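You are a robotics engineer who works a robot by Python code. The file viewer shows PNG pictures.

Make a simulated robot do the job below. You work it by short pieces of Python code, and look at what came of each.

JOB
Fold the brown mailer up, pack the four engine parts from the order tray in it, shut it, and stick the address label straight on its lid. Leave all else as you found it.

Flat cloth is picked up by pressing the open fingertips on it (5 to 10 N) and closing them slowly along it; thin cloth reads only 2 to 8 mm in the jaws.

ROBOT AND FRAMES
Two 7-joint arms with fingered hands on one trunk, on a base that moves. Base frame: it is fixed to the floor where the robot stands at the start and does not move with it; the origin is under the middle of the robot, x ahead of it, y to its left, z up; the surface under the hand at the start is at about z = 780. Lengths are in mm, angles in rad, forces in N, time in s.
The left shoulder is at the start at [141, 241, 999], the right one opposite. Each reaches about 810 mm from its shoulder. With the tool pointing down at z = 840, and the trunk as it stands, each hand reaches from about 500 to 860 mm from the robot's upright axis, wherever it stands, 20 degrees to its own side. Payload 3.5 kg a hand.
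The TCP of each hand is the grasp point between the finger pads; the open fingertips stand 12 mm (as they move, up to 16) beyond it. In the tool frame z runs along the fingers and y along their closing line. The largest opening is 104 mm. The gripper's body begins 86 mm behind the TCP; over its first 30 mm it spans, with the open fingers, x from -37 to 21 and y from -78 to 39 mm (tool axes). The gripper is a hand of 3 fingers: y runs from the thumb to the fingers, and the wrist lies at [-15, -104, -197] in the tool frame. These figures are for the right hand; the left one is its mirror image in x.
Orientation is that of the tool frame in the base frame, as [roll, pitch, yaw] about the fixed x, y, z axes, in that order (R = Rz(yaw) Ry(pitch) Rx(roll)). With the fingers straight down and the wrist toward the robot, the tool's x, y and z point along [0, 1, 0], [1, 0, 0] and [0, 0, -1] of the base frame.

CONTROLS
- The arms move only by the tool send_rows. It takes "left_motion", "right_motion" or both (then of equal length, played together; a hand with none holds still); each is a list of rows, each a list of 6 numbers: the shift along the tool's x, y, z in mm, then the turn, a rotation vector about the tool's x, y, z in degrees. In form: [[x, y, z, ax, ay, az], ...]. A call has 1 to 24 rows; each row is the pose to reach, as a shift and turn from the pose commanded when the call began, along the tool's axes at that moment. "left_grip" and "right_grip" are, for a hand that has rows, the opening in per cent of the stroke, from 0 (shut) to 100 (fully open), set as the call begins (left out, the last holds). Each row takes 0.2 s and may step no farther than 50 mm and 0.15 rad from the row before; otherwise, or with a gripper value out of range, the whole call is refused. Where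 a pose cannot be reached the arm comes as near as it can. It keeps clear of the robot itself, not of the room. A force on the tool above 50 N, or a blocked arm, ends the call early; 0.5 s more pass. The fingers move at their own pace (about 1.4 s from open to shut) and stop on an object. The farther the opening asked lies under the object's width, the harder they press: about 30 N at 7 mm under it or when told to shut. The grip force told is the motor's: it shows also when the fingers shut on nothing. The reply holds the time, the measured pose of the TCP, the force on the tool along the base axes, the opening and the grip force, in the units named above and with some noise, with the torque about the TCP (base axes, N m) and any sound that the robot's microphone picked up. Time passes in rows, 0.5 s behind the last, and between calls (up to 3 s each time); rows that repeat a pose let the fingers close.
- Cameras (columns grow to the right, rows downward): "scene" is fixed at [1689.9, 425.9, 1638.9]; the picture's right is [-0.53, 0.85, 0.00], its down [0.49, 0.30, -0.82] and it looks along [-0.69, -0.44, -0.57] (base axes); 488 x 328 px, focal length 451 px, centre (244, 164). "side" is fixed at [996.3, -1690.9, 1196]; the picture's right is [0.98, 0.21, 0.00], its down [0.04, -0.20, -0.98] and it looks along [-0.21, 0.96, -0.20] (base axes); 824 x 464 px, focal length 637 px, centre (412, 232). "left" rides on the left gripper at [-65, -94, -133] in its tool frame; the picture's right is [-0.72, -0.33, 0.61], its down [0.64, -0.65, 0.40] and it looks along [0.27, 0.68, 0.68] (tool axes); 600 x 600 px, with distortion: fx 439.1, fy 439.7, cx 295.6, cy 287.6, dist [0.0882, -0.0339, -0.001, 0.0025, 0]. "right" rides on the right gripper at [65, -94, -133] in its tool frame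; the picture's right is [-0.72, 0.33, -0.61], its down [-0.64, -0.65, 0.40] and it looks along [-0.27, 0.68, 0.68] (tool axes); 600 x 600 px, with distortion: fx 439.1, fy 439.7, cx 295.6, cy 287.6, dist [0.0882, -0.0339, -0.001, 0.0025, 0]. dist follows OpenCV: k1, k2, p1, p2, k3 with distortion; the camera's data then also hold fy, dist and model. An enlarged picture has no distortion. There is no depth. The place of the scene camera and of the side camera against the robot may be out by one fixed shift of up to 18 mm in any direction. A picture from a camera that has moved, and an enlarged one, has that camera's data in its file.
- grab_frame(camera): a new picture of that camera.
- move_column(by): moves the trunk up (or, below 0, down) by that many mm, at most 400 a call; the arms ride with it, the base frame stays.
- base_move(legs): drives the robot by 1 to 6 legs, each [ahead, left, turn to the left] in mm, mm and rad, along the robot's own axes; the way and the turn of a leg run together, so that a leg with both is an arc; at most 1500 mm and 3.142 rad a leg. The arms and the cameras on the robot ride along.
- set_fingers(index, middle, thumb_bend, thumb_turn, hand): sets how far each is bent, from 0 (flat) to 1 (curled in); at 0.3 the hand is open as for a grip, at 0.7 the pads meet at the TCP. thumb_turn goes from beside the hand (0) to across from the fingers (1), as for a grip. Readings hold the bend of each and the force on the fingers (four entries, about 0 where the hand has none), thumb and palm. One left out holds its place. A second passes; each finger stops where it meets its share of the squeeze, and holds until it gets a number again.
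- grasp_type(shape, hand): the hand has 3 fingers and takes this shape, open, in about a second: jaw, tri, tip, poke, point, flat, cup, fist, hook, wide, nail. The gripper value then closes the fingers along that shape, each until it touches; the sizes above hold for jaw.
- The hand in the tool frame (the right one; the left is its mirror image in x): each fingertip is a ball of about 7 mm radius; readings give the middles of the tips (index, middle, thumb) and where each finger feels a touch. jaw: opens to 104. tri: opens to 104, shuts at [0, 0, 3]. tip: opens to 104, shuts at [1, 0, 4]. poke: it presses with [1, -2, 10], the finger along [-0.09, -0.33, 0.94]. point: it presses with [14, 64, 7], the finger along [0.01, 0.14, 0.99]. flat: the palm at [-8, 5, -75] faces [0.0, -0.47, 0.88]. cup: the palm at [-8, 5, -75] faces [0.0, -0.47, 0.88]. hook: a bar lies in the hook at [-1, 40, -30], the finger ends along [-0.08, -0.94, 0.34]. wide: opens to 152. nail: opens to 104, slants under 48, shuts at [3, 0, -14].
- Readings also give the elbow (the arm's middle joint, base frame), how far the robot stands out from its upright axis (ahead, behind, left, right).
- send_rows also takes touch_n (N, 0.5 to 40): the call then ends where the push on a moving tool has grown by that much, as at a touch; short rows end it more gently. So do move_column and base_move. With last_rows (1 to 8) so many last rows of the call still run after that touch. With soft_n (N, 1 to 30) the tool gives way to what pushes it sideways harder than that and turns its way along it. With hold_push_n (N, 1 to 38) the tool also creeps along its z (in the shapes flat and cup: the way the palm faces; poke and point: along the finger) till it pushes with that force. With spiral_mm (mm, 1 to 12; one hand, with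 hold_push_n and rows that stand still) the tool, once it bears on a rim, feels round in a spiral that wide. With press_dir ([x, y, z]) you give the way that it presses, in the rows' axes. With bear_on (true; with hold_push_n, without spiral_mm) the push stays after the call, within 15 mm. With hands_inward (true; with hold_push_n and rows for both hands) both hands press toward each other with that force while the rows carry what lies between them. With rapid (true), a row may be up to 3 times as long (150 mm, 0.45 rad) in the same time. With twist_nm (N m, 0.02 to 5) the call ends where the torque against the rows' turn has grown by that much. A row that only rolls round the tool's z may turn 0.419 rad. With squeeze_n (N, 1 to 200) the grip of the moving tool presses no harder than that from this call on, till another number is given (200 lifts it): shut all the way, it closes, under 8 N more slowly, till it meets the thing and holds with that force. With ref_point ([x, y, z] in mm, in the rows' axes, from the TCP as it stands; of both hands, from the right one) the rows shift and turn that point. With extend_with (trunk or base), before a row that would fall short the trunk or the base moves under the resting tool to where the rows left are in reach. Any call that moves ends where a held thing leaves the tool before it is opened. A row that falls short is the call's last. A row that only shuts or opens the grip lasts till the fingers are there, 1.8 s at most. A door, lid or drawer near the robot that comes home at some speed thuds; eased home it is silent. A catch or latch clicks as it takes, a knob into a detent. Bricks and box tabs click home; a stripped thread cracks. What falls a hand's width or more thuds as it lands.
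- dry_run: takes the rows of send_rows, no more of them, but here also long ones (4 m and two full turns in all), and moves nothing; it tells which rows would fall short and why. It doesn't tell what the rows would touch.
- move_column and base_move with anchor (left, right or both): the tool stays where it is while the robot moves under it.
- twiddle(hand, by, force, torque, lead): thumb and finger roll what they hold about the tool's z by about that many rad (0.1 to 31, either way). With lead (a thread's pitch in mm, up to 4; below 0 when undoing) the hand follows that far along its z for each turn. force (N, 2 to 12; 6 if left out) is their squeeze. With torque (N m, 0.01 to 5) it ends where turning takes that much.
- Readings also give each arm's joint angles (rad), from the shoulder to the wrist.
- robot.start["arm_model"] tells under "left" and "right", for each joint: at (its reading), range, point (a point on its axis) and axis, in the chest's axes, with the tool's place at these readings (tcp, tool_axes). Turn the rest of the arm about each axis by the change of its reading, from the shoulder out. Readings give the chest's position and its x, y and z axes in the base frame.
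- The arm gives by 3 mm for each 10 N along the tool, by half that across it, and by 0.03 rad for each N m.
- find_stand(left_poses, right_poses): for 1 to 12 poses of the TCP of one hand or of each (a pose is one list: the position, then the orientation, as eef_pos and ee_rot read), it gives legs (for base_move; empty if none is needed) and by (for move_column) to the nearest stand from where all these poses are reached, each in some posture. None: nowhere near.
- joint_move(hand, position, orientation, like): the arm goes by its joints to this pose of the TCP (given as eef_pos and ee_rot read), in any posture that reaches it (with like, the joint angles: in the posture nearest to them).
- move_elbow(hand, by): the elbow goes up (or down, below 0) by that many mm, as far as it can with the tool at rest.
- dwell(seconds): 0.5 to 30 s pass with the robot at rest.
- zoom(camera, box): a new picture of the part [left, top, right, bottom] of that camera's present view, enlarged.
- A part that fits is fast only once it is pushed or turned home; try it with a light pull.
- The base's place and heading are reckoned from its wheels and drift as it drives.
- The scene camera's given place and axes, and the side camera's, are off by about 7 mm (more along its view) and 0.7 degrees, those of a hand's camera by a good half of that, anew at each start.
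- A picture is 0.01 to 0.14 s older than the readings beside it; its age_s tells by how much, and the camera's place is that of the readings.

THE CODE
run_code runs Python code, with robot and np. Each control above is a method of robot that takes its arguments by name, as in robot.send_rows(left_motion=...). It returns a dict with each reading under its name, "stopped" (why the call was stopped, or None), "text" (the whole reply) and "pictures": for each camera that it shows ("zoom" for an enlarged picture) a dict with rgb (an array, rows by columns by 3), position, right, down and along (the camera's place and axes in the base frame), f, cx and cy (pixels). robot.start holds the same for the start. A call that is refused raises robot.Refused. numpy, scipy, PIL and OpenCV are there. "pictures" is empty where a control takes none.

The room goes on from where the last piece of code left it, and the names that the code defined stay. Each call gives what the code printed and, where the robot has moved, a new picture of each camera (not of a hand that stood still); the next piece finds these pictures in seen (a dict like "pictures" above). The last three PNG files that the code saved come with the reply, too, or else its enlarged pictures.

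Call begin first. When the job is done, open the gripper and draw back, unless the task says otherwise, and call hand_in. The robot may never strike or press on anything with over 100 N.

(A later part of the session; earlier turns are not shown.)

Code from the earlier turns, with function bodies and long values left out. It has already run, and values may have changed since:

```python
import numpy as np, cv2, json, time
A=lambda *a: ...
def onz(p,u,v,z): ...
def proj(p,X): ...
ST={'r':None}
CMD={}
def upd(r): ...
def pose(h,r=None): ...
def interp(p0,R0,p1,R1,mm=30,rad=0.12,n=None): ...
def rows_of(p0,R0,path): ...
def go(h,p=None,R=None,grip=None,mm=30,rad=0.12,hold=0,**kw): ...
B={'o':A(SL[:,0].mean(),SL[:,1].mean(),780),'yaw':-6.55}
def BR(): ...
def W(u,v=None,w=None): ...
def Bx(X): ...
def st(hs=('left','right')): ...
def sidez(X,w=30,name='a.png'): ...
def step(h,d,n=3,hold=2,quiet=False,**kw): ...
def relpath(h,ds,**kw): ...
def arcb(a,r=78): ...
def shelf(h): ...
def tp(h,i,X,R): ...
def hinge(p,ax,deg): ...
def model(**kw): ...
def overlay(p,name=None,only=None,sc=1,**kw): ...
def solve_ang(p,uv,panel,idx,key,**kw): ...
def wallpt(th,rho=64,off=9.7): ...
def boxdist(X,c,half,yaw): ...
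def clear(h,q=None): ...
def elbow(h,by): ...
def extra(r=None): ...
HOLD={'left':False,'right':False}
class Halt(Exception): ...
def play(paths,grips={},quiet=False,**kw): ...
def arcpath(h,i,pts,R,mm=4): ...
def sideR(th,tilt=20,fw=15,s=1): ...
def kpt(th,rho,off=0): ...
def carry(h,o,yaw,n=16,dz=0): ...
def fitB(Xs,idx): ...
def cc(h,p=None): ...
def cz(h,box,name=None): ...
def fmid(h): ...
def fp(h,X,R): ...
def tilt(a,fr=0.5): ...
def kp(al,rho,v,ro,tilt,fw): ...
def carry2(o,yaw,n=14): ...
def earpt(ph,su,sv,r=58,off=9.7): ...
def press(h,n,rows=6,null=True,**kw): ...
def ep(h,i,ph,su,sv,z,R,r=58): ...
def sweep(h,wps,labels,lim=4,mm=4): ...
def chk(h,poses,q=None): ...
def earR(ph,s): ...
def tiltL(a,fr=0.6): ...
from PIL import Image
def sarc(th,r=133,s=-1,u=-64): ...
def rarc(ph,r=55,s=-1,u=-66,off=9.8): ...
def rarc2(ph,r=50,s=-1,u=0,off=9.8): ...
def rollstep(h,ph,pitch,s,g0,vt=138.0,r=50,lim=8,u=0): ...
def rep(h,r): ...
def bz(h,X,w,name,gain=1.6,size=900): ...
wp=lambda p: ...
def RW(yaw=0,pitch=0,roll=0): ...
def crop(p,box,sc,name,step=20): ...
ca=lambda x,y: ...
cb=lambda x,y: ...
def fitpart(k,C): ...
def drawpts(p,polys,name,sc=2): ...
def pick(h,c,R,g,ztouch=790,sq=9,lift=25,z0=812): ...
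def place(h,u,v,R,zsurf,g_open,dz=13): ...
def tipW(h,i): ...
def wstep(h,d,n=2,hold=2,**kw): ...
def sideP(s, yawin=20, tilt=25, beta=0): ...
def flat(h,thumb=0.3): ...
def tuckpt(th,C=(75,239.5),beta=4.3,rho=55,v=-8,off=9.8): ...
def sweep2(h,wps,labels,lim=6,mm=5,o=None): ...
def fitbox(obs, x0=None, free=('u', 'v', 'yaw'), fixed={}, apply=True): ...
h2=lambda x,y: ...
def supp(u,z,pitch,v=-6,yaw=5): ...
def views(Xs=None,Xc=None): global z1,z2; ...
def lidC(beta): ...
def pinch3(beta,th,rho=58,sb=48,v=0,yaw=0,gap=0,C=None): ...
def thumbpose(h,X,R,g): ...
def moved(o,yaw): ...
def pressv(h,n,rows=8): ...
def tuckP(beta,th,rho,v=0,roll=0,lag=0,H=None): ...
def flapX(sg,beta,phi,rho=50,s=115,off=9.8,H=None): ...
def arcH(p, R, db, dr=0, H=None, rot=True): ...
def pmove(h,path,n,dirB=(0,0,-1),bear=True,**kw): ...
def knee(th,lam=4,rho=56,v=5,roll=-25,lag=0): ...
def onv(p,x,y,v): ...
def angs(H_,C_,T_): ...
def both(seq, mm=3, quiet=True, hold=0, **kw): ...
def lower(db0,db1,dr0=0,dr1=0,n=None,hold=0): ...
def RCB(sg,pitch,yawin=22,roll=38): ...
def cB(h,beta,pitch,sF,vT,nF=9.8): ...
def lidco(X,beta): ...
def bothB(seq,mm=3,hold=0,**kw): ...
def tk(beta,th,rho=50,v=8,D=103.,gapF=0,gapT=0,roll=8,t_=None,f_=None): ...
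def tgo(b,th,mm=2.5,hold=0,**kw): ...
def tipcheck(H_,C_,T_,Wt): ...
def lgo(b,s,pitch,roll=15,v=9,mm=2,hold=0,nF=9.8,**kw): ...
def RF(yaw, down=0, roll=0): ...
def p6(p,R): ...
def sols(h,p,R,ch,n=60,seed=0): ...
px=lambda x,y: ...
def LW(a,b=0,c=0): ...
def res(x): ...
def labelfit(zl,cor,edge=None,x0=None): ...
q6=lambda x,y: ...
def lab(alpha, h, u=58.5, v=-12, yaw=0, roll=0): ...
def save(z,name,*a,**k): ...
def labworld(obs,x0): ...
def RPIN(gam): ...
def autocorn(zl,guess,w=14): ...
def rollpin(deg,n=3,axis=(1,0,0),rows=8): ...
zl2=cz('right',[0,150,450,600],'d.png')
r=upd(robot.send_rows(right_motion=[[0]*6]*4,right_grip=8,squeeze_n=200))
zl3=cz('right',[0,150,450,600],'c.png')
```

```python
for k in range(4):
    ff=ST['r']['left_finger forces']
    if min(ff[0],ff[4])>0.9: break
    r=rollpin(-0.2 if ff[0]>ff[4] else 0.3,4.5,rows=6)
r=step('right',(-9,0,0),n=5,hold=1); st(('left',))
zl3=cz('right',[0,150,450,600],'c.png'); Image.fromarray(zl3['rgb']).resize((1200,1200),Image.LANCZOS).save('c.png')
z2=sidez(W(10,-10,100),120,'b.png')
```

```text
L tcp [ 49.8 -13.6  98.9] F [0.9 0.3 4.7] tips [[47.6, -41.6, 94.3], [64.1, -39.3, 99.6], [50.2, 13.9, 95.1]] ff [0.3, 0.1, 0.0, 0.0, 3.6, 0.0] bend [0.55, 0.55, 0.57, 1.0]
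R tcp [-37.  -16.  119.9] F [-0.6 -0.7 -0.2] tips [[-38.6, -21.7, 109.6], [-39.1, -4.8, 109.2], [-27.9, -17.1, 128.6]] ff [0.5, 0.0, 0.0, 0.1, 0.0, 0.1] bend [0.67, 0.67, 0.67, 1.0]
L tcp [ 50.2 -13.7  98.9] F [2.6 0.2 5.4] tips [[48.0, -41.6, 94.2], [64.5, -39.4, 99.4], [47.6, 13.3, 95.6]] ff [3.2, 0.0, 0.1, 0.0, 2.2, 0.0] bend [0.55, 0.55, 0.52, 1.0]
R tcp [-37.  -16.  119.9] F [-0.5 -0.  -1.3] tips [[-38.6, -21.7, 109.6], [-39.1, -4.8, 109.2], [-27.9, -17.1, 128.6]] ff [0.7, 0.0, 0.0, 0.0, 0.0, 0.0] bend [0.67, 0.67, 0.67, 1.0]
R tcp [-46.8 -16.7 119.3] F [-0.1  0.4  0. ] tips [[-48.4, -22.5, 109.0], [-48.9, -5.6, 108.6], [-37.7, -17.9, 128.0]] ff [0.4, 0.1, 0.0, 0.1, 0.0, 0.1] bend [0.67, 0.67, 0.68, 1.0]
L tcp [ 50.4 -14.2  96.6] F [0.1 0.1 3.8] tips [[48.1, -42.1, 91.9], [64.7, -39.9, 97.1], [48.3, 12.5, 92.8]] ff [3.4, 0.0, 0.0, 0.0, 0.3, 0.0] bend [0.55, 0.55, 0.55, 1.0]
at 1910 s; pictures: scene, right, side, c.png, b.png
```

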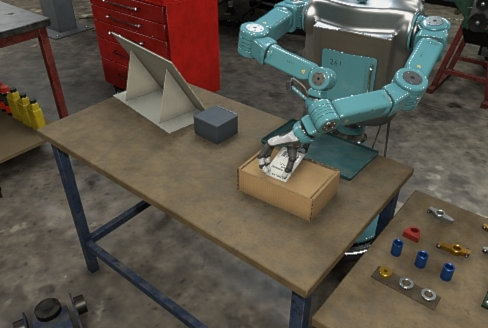

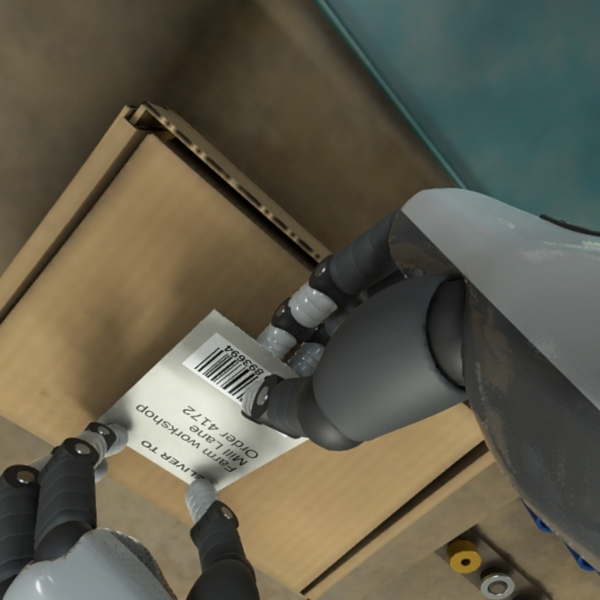

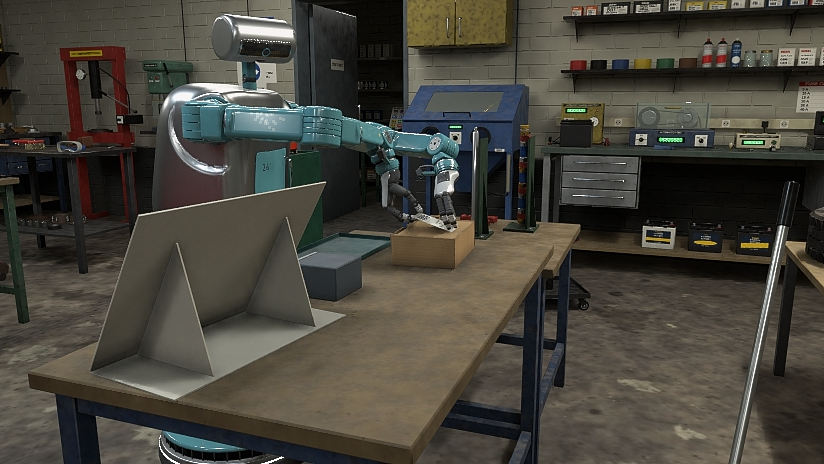

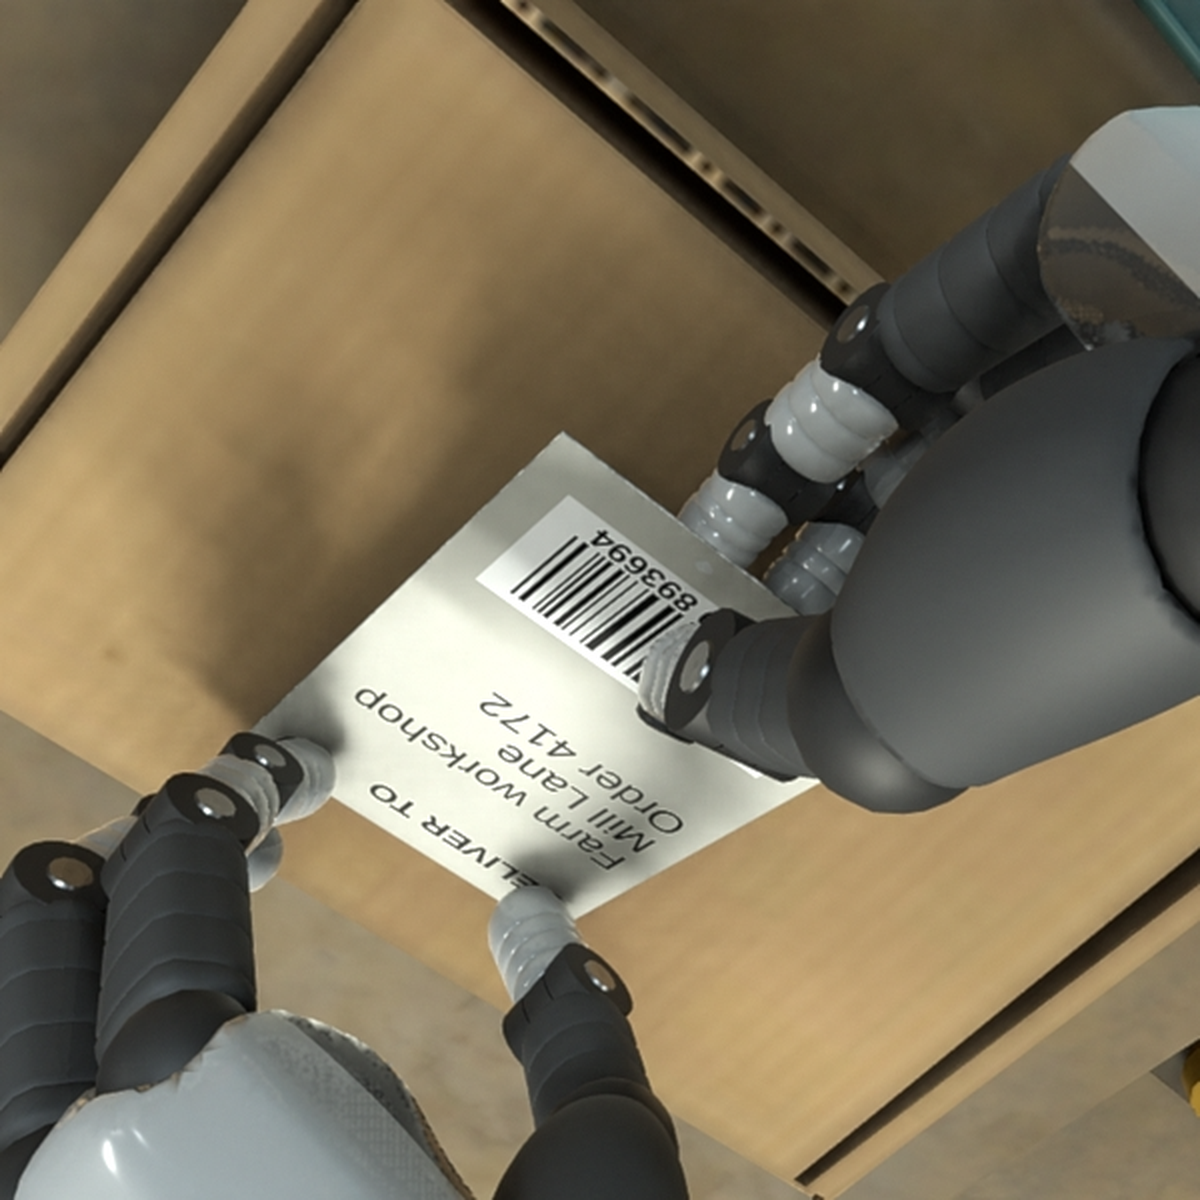

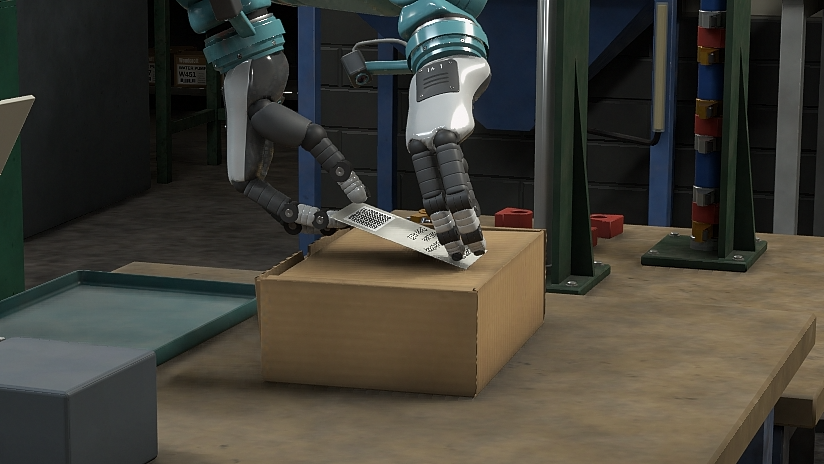

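```python
r=step('right',(-6,0,0.5),n=5,hold=1); st(('left',))
r=step('right',(-6,0,0.5),n=8,hold=1); st(('left',))
zl3=cz('right',[0,150,450,600],'c.png'); Image.fromarray(zl3['rgb']).resize((1200,1200),Image.LANCZOS).save('c.png')
z2=sidez(W(10,-10,100),120,'b.png')
```

```text
R tcp [-52.1 -17.6 122.1] F [-0.4 -0.3 -1. ] tips [[-53.7, -23.3, 111.8], [-54.2, -6.4, 111.4], [-43.0, -18.7, 130.8]] ff [0.4, 0.0, 0.0, 0.1, 0.1, 0.0] bend [0.67, 0.67, 0.68, 1.0]
L tcp [ 50.7 -14.4  96.6] F [ 0.8 -0.   4. ] tips [[48.5, -42.4, 91.9], [65.1, -40.1, 97.2], [48.9, 12.8, 93.1]] ff [2.7, 0.0, 0.0, 0.1, 1.5, 0.1] bend [0.55, 0.55, 0.55, 1.0]
R tcp [-58.  -17.6 122.7] F [-0.3 -0.6 -0.1] tips [[-60.4, -23.1, 111.3], [-59.9, -5.3, 110.2], [-49.0, -18.7, 131.4]] ff [0.1, 0.0, 0.0, 0.1, 0.0, 0.0] bend [0.66, 0.66, 0.68, 1.0]
L tcp [ 50.1 -14.5  93.9] F [-0.3 -0.4  2.2] tips [[47.9, -42.4, 89.1], [64.4, -40.2, 94.3], [48.4, 12.3, 89.8]] ff [0.5, 0.0, 0.1, 0.0, 2.1, 0.0] bend [0.55, 0.55, 0.56, 1.0]
at 1914 s; pictures: scene, right, left, side, c.png, b.png
```

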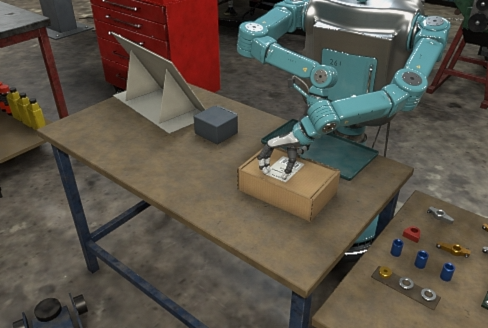

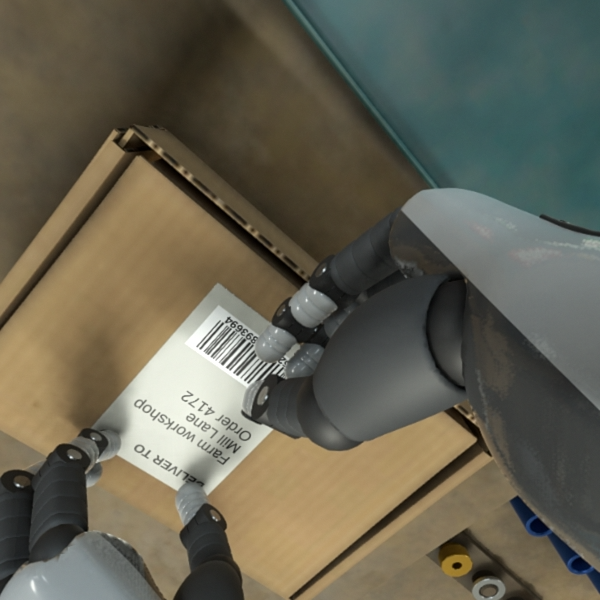

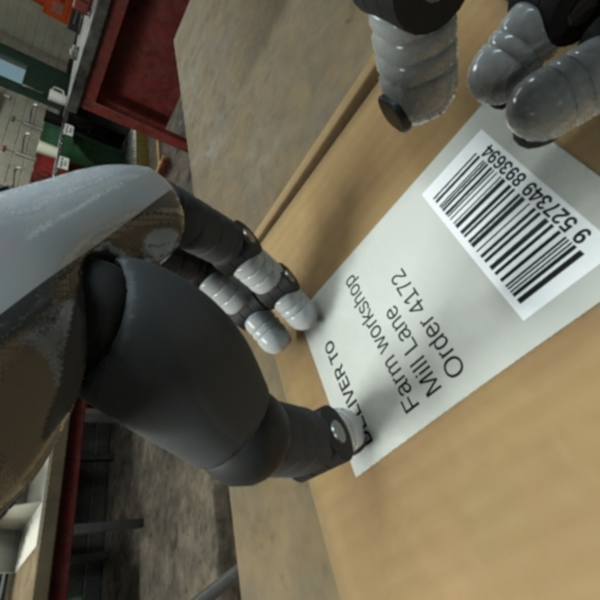

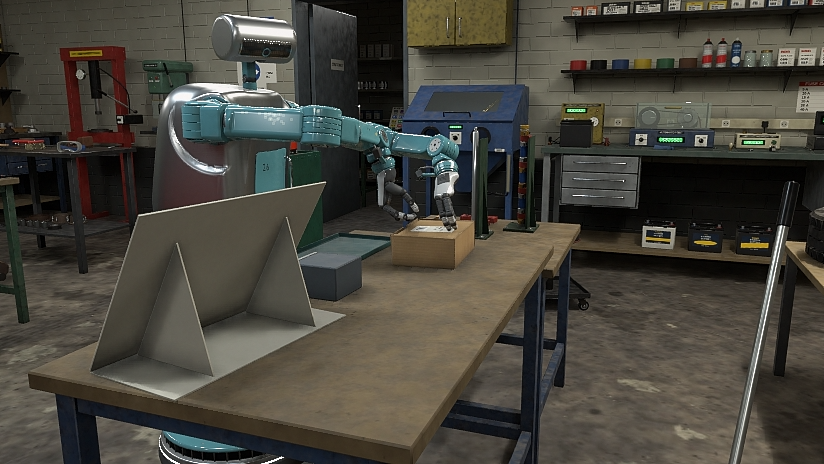

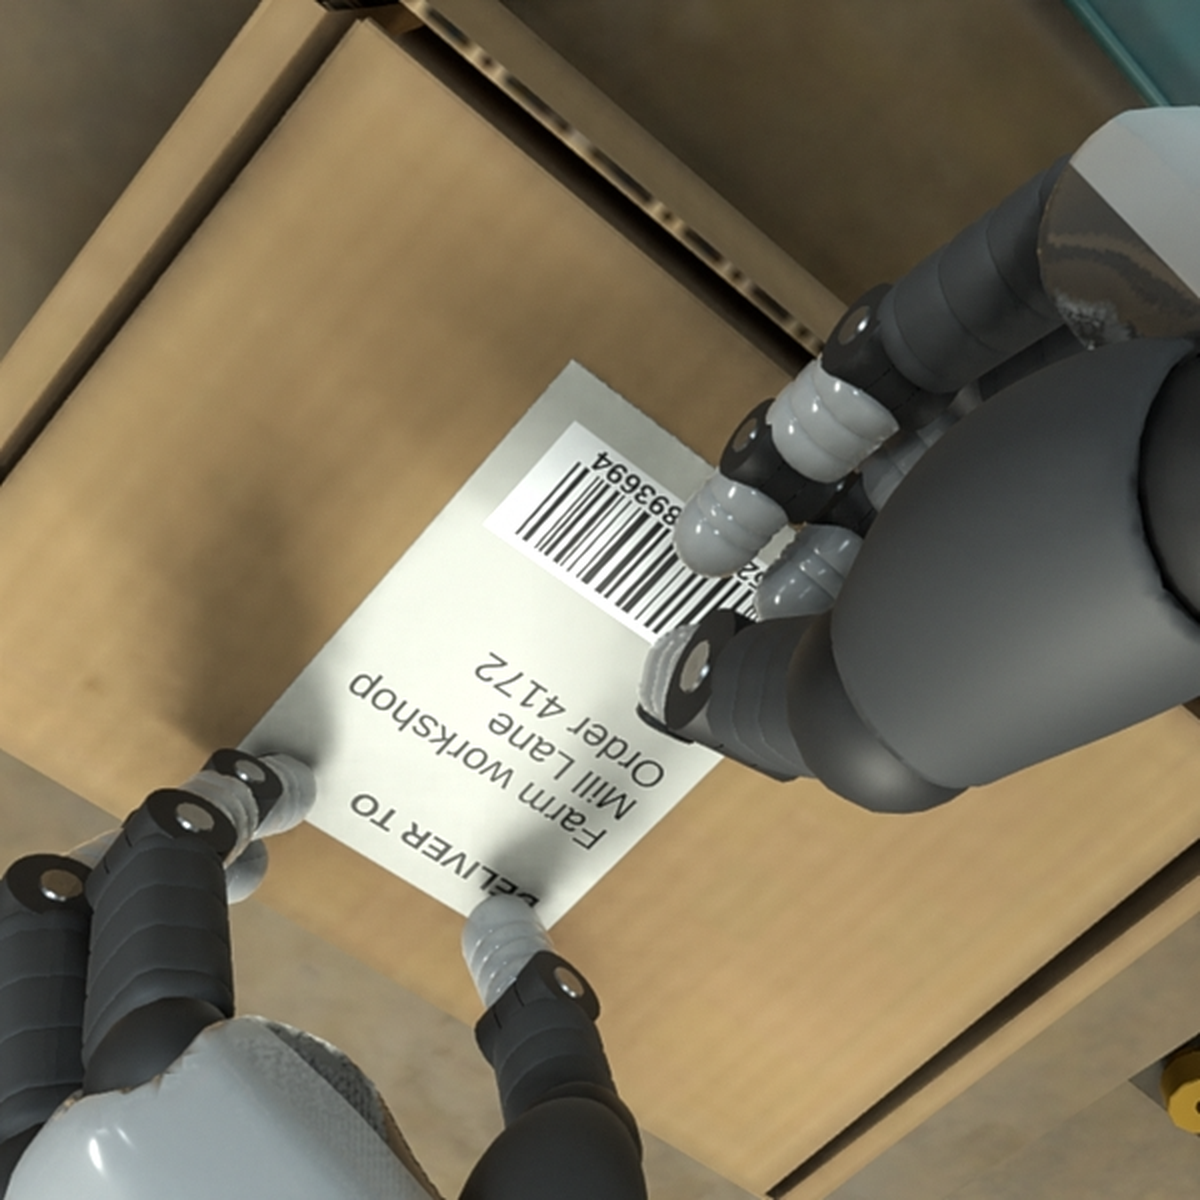

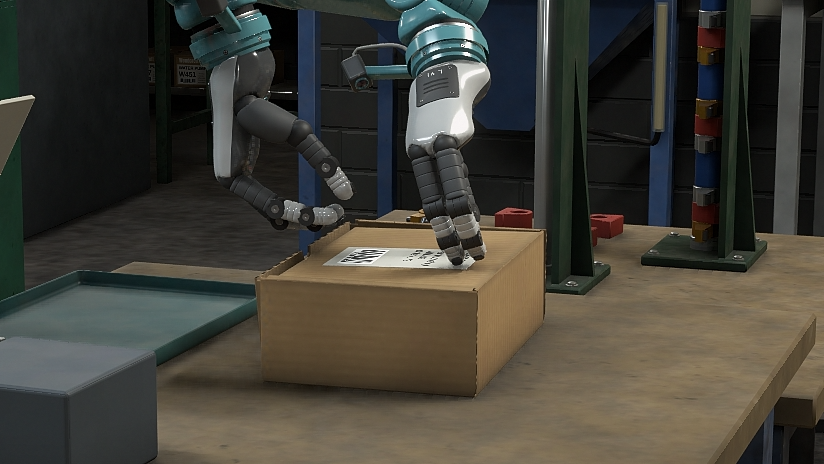

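```python
def onlid(pic,x,y):
    z=859.0
    for i in range(3):
        P=onz(pic,*px(x,y),z); u=Bx(P)[0]; z=780+77+(u+77.5)*3.7/158
    return Bx(P)
for nm,a,b in [('lab right',(573,360),(242,748)),('lab far',(307,820),(468,913)),('lab left',(553,930),(722,758)),('lab near',(573,360),(718,470)),('lid right',(0,487),(363,18)),('lid back',(0,748),(765,1197)),('lid left',(765,1197),(1200,838)),('lid front',(372,22),(797,380))]:
    P1=onlid(zl3,*a); P2=onlid(zl3,*b); d=P2-P1
    print(nm,P1.round(1),P2.round(1),round((np.degrees(np.arctan2(d[1],d[0]))+45)%90-45,2))
```

```text
lab right [-54.7 -55.1  77.5] [ 52.3 -52.3  80. ] 1.48
lab far [ 58.8 -32.5  80.2] [57.3  7.1 80.2] 2.16
lab left [49.4 23.7 80. ] [-7.7 21.6 78.6] 2.07
lab near [-54.7 -55.1  77.5] [-55.5 -21.6  77.5] 1.47
lid right [  32.5 -116.5   79.6] [ -77.7 -116.4   77. ] -0.05
lid back [ 82.6 -87.6  80.7] [ 81.7 114.4  80.7] 0.25
lid left [ 81.7 114.4  80.7] [-58.5 113.   77.4] 0.56
lid front [ -78.1 -115.    77. ] [-78.3 -22.7  77. ] 0.1
at 1914 s; pictures: none, as the robot has not moved
```

```python
import cv2
def lidz(u): return 77+(u+77.5)*3.7/158
RES=4
def rect(pic,name='c.png'):
    us=np.arange(100,-100,-1/RES); vs=np.arange(135,-135,-1/RES)
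    U,V=np.meshgrid(us,vs,indexing='ij'); X=np.c_[U.ravel(),V.ravel(),lidz(U.ravel())]
    uv=proj(pic,B['o']+X@BR().T).astype(np.float32)
    im=cv2.remap(np.asarray(pic['rgb']),uv[:,0].reshape(U.shape),uv[:,1].reshape(U.shape),cv2.INTER_CUBIC)
    if name: Image.fromarray(im).save(name)
    return im
def edgefit(im,along,rng,c,w=5,sign=1,mode='sat'):
    # along 'u': edge runs along u at v~c ; along 'v': edge runs along v at u~c
    f=im.astype(float)+1
    g=f[...,2]/f[...,0] if mode=='sat' else np.log(f.sum(2))
    g=cv2.GaussianBlur(g,(0,0),2); pts=[]
    for t in np.arange(rng[0],rng[1],1.0):
        s=np.arange(c-w,c+w,1/RES)
        prof=g[int(round((100-t)*RES)),np.round((135-s)*RES).astype(int)] if along=='u' else g[np.round((100-s)*RES).astype(int),int(round((135-t)*RES))]
        d=np.gradient(prof)*sign; i=int(np.argmax(d[2:-2]))+2; ww=np.clip(d[i-2:i+3],0,None)
        if ww.sum()>0: pts.append((t,(s[i-2:i+3]*ww).sum()/ww.sum()))
    P=np.array(pts); m=np.ones(len(P),bool)
    for k in range(4):
        a=np.polyfit(P[m,0],P[m,1],1); e=P[:,1]-np.polyval(a,P[:,0]); m=np.abs(e)<max(0.25,2*np.median(np.abs(e)))
    return round(float(np.degrees(np.arctan(a[0]))*(1 if along=='u' else -1)),2),round(float(a[1]),1),int(m.sum())
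im=rect(zl3)
print('label right',edgefit(im,'u',(-50,45),-54,sign=1))
print('label left',edgefit(im,'u',(-5,45),22,sign=-1))
print('lid right',edgefit(im,'u',(-70,25),-116,w=3,sign=1,mode='l'))
print('lid left',edgefit(im,'u',(-50,70),114,w=3,sign=-1,mode='l'))
print('lid front',edgefit(im,'v',(-108,-30),-78,w=3,sign=1,mode='l'))
```

```text
label right (1.08, -54.4, 95)
label left (1.17, 21.9, 50)
lid right (0.14, -116.7, 95)
lid left (0.33, 113.2, 120)
lid front (2.09, -82.4, 74)
at 1914 s; pictures: c.png
```

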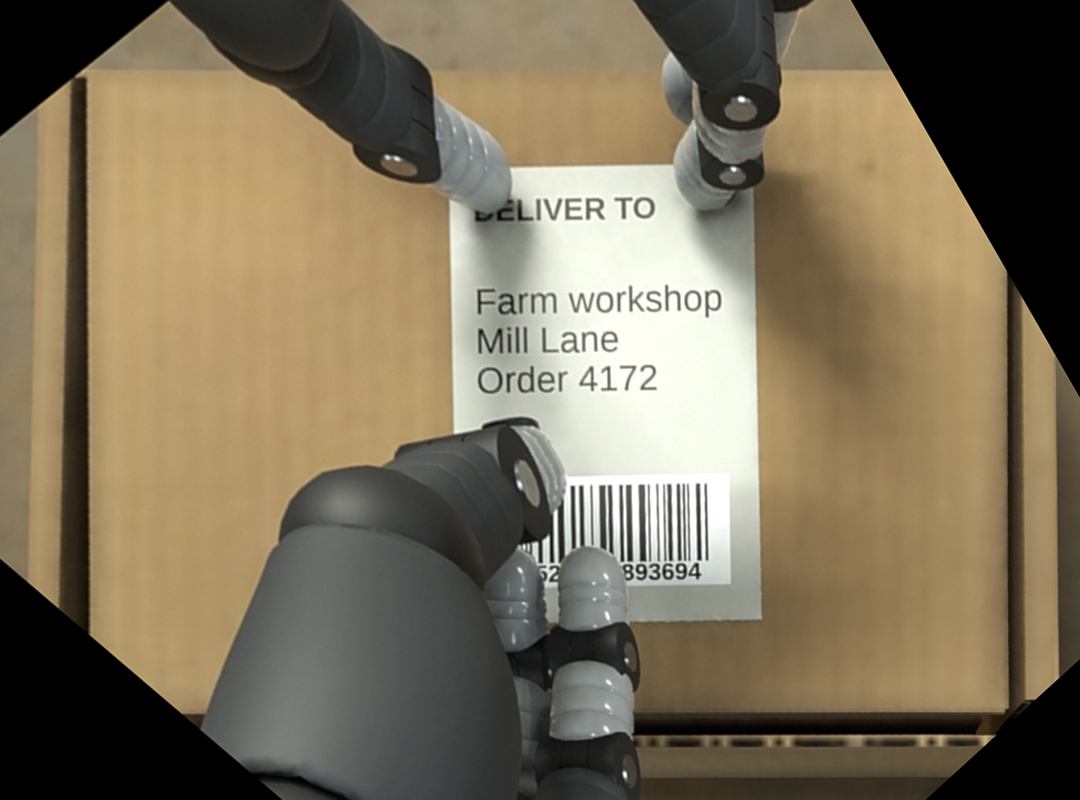

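```python
def pinmove(d=(0,0,0),yaw=0,n=3,rows=8,k=5):
    p,R=pose('left'); rv=R.T@A(0,0,1.)*yaw; t=np.array(ST['r']['left_fingertips']); ref=(t[0]+t[2])/2; dz=R.T@A(0,0,-1); dv=R.T@(BR()@A(d))
    rw=[[float(x) for x in np.r_[dv,rv]*min(1,(i+1)/k)] for i in range(rows)]
    r=upd(robot.send_rows(left_motion=rw,hold_push_n=n,bear_on=True,press_dir=[float(x) for x in dz],ref_point=[float(x) for x in ref])); CMD.pop('left',None); extra(r); st(('left',)); return r
def meas(vr=-54,vl=22):
    global zl3,im
    zl3=cz('right',[0,150,450,600],'d.png'); im=rect(zl3)
    print('label right',edgefit(im,'u',(-50,45),vr,sign=1),'left',edgefit(im,'u',(0,42),vl,sign=-1),'| lid right',edgefit(im,'u',(-70,25),-116,w=3,sign=1,mode='l'),'left',edgefit(im,'u',(-50,70),114,w=3,sign=-1,mode='l'))
r=pinmove(yaw=-1.0,n=3.5)
meas()
```

```text
L tcp [ 50.5 -14.   93.9] F [ 0.3 -0.1  3.3] tips [[46.9, -41.1, 89.4], [64.4, -39.9, 94.5], [48.7, 14.2, 89.4]] ff [0.4, 0.0, 0.0, 0.0, 3.2, 0.1] bend [0.55, 0.55, 0.54, 1.0]
label right (1.06, -54.5, 95) left (1.09, 21.8, 42) | lid right (0.14, -116.7, 95) left (0.3, 113.0, 120)
at 1916 s; pictures: scene, side, d.png, c.png
```

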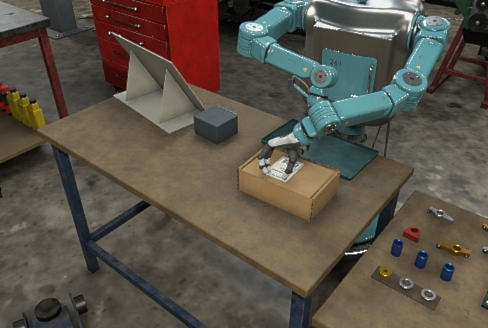

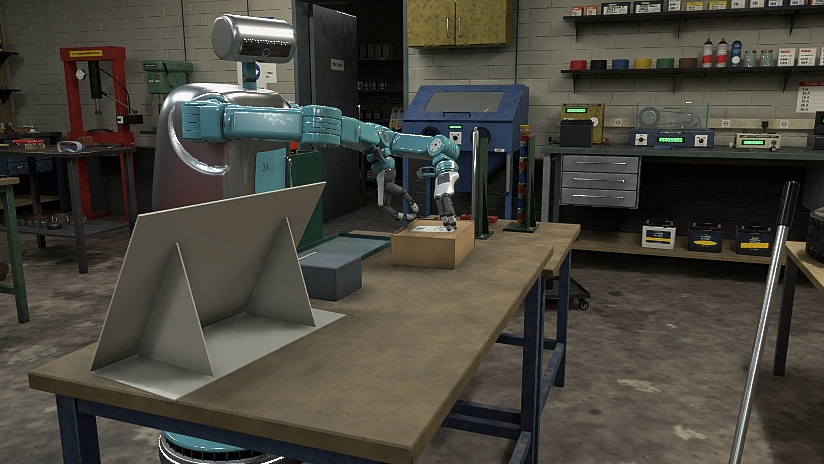

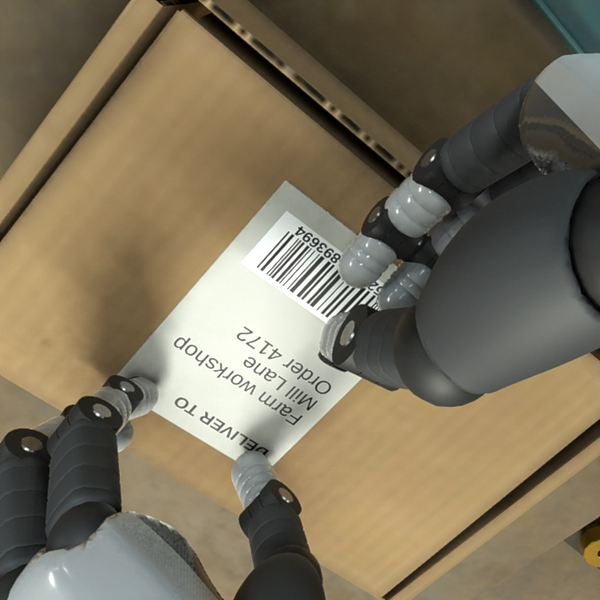

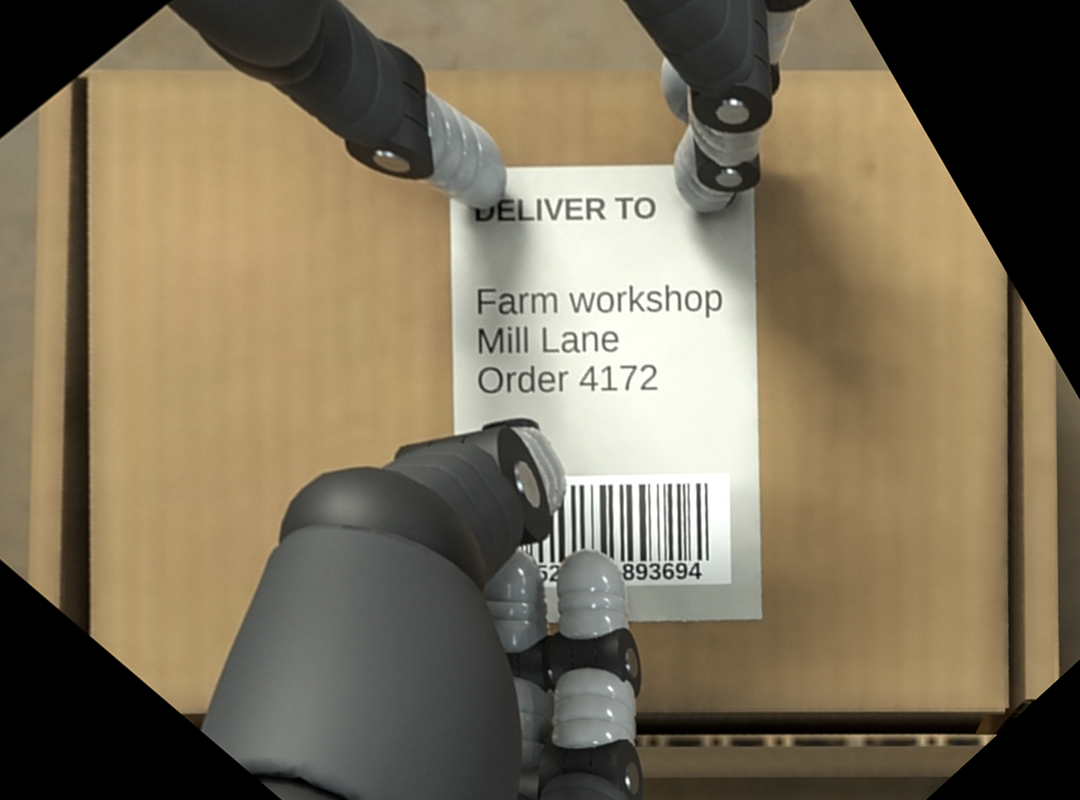

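```python
for k in range(3):
    ff=ST['r']['left_finger forces']
    if min(ff[0],ff[4])>1.1: break
    r=rollpin(-0.2 if ff[0]>ff[4] else 0.3,3.5,rows=6)
r=pinmove(yaw=-1.5,n=3.5)
print(r['left_ft_torque'])
meas()
```

```text
L tcp [ 50.3 -14.5  93.8] F [0.5 0.1 2.5] tips [[48.2, -42.4, 89.9], [64.2, -40.4, 94.2], [48.4, 13.7, 89.6]] ff [1.2, 0.0, 0.0, 0.1, 1.9, 0.0] bend [0.55, 0.55, 0.53, 1.0]
R tcp [-58.  -17.5 122.5] F [-0.   0.5  0.1] tips [[-60.4, -23.0, 111.1], [-59.9, -5.2, 110.0], [-49.0, -18.6, 131.2]] ff [0.0, 0.0, 0.0, 0.0, 0.0, 0.0] bend [0.67, 0.66, 0.68, 1.0]
L tcp [ 50.3 -14.3  94.1] F [ 0.1 -0.5  4.8] tips [[47.6, -41.8, 88.9], [63.6, -40.5, 94.6], [50.5, 13.2, 90.1]] ff [1.5, 0.0, 0.1, 0.0, 2.4, 0.1] bend [0.55, 0.55, 0.55, 1.0]
[0.03, -0.02, 0.01]
label right (1.05, -54.3, 95) left (1.1, 22.0, 42) | lid right (0.1, -116.7, 95) left (0.34, 113.3, 120)
at 1920 s; pictures: scene, side, d.png, c.png
```

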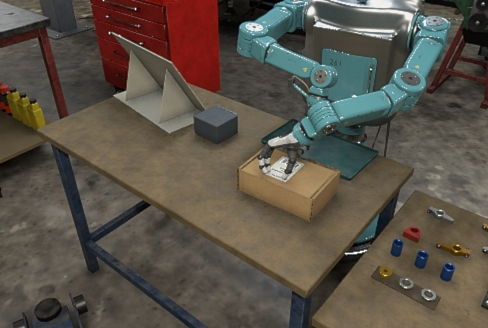

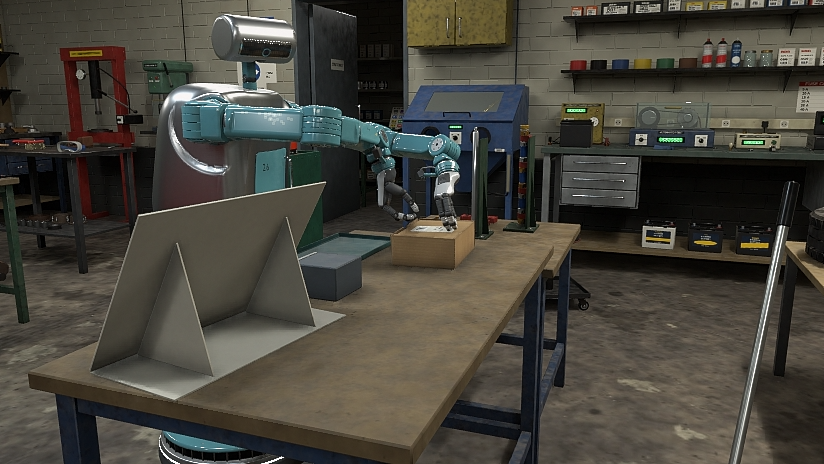

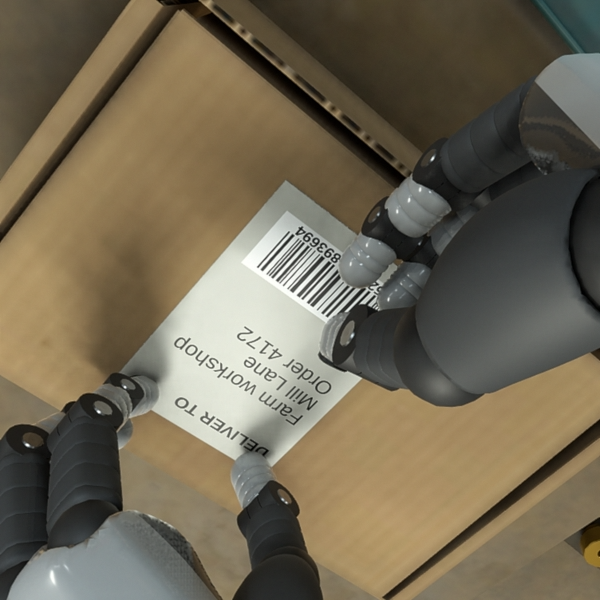

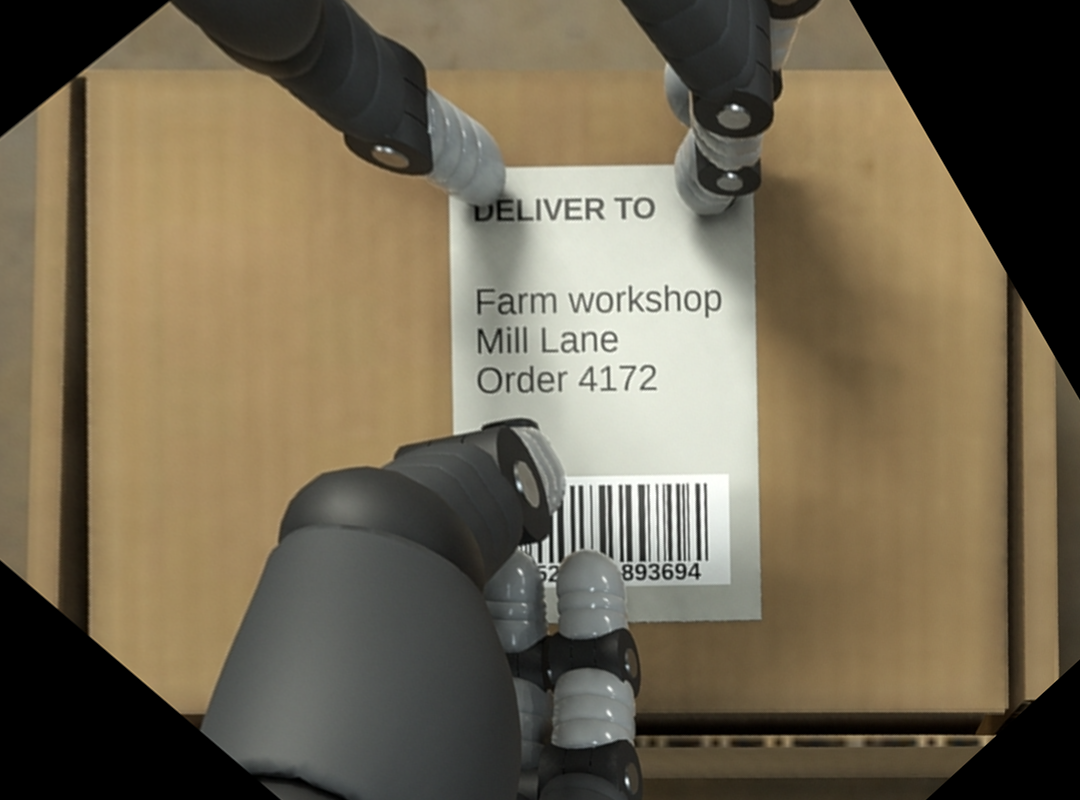

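```python
p,R=pose('right')
print(ST['r']['right_joint angles'], clear('right'))
tg=p+BR()@A(-60,-25,45)
rows=rows_of(p,R,interp(p,R,tg,R,n=4))
print(robot.dry_run(right_motion=rows)['text'][:500])
go('right',p+BR()@A(-15,0,15),R,mm=10)
go('right',tg,R,mm=15,hold=1)
views(W(10,-10,100),W(10,-10,90))
```

```text
[1.728, 0.113, -1.737, 1.606, 1.141, -1.426, -1.466] {'table': 192, 'tray': 160, 'disp': 235, 'board': 279}
every row is in reach
right fingertips at the last pose, as now bent (base frame): [[569.0, -55.0, 935.0], [571.0, -37.0, 934.0], [580.0, -51.0, 955.0]]
R tcp [-73.2 -16.4 138. ] F [ 0.3  0.4 -0.2] tips [[-75.5, -21.9, 126.6], [-75.1, -4.1, 125.5], [-64.2, -17.5, 146.7]] ff [0.0, 0.0, 0.0, 0.1, 0.1, 0.0] bend [0.67, 0.66, 0.68, 1.0]
R tcp [-118.   -41.6  168.4] F [-0.3 -0.7 -0.1] tips [[-120.4, -47.2, 157.0], [-119.9, -29.4, 155.9], [-109.0, -42.8, 177.1]] ff [0.0, 0.1, 0.0, 0.0, 0.0, 0.0] bend [0.67, 0.66, 0.68, 1.0]
at 1922 s; pictures: scene, right, side, b.png, a.png
```

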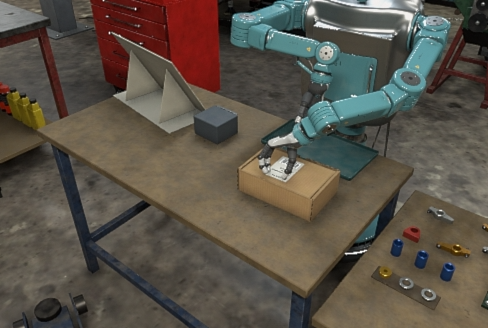

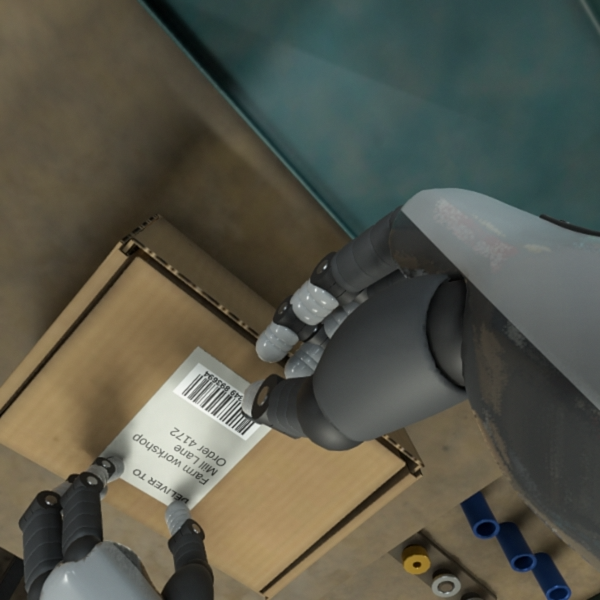

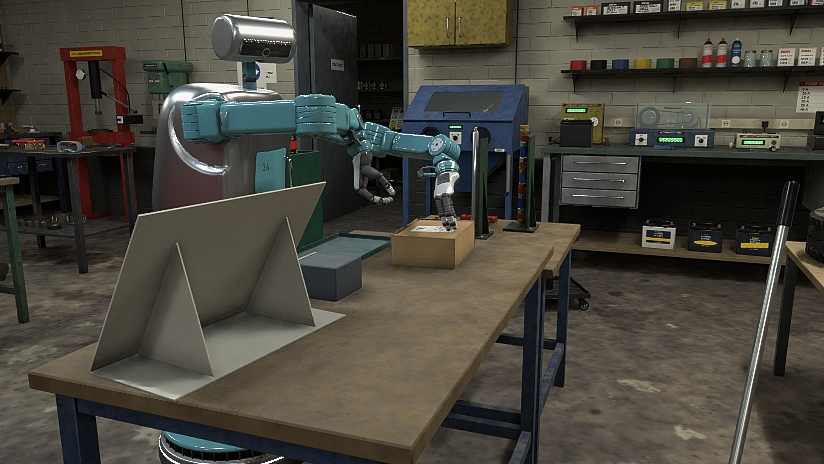

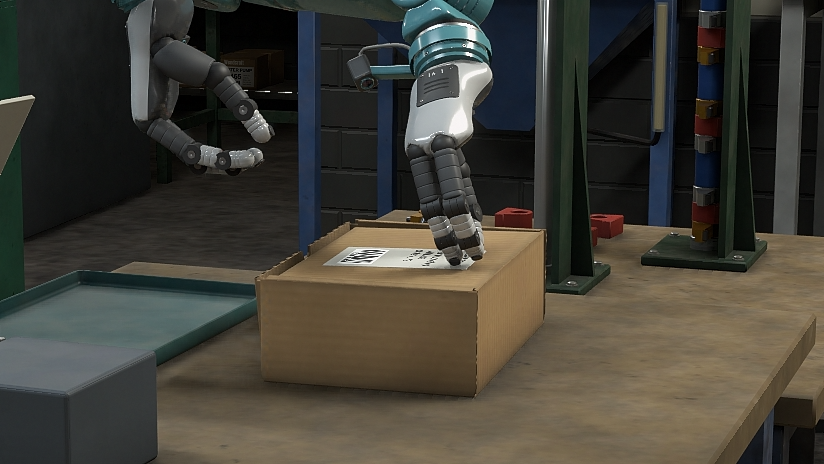

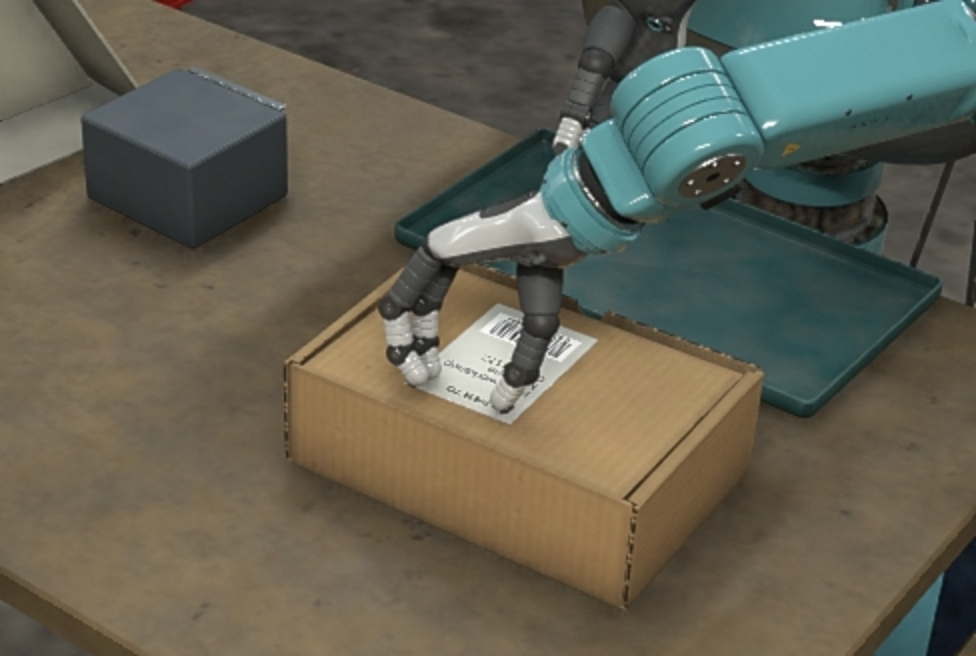

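```python
p,R=pose('right')
tg=p+BR()@A(-10,-130,25)
rows=rows_of(p,R,interp(p,R,tg,R,n=5))
print(robot.dry_run(right_motion=rows)['text'][:500])
go('right',tg,R,mm=20,hold=1)
print(ST['r']['right_joint angles'], clear('right'), ST['r']['right_elbow'])
r=pressv('left',8,rows=10)
views(W(10,-10,100),W(10,-10,90))
```

```text
every row is in reach
right fingertips at the last pose, as now bent (base frame): [[546.0, -184.0, 960.0], [548.0, -166.0, 959.0], [558.0, -179.0, 980.0]]
R tcp [-127.7 -172.3  192.6] F [-0.2  0.4  0. ] tips [[-130.0, -177.9, 181.2], [-129.6, -160.1, 180.1], [-118.6, -173.5, 201.3]] ff [0.1, 0.0, 0.0, 0.0, 0.1, 0.1] bend [0.67, 0.66, 0.68, 1.0]
[1.868, 0.658, -1.658, 2.285, 1.241, -1.56, -1.389] {'table': 262, 'tray': 230, 'disp': 227, 'board': 209} [415.0, -428.5, 1180.8]
L tcp [ 50.5 -15.   94. ] F [1.6 1.  8. ] tips [[47.6, -40.8, 89.6], [63.9, -41.2, 94.6], [49.4, 12.6, 90.3]] ff [6.1, 0.0, 0.0, 0.0, 2.7, 0.1] bend [0.55, 0.55, 0.54, 1.0]
at 1926 s; pictures: scene, right, side, b.png, a.png
```

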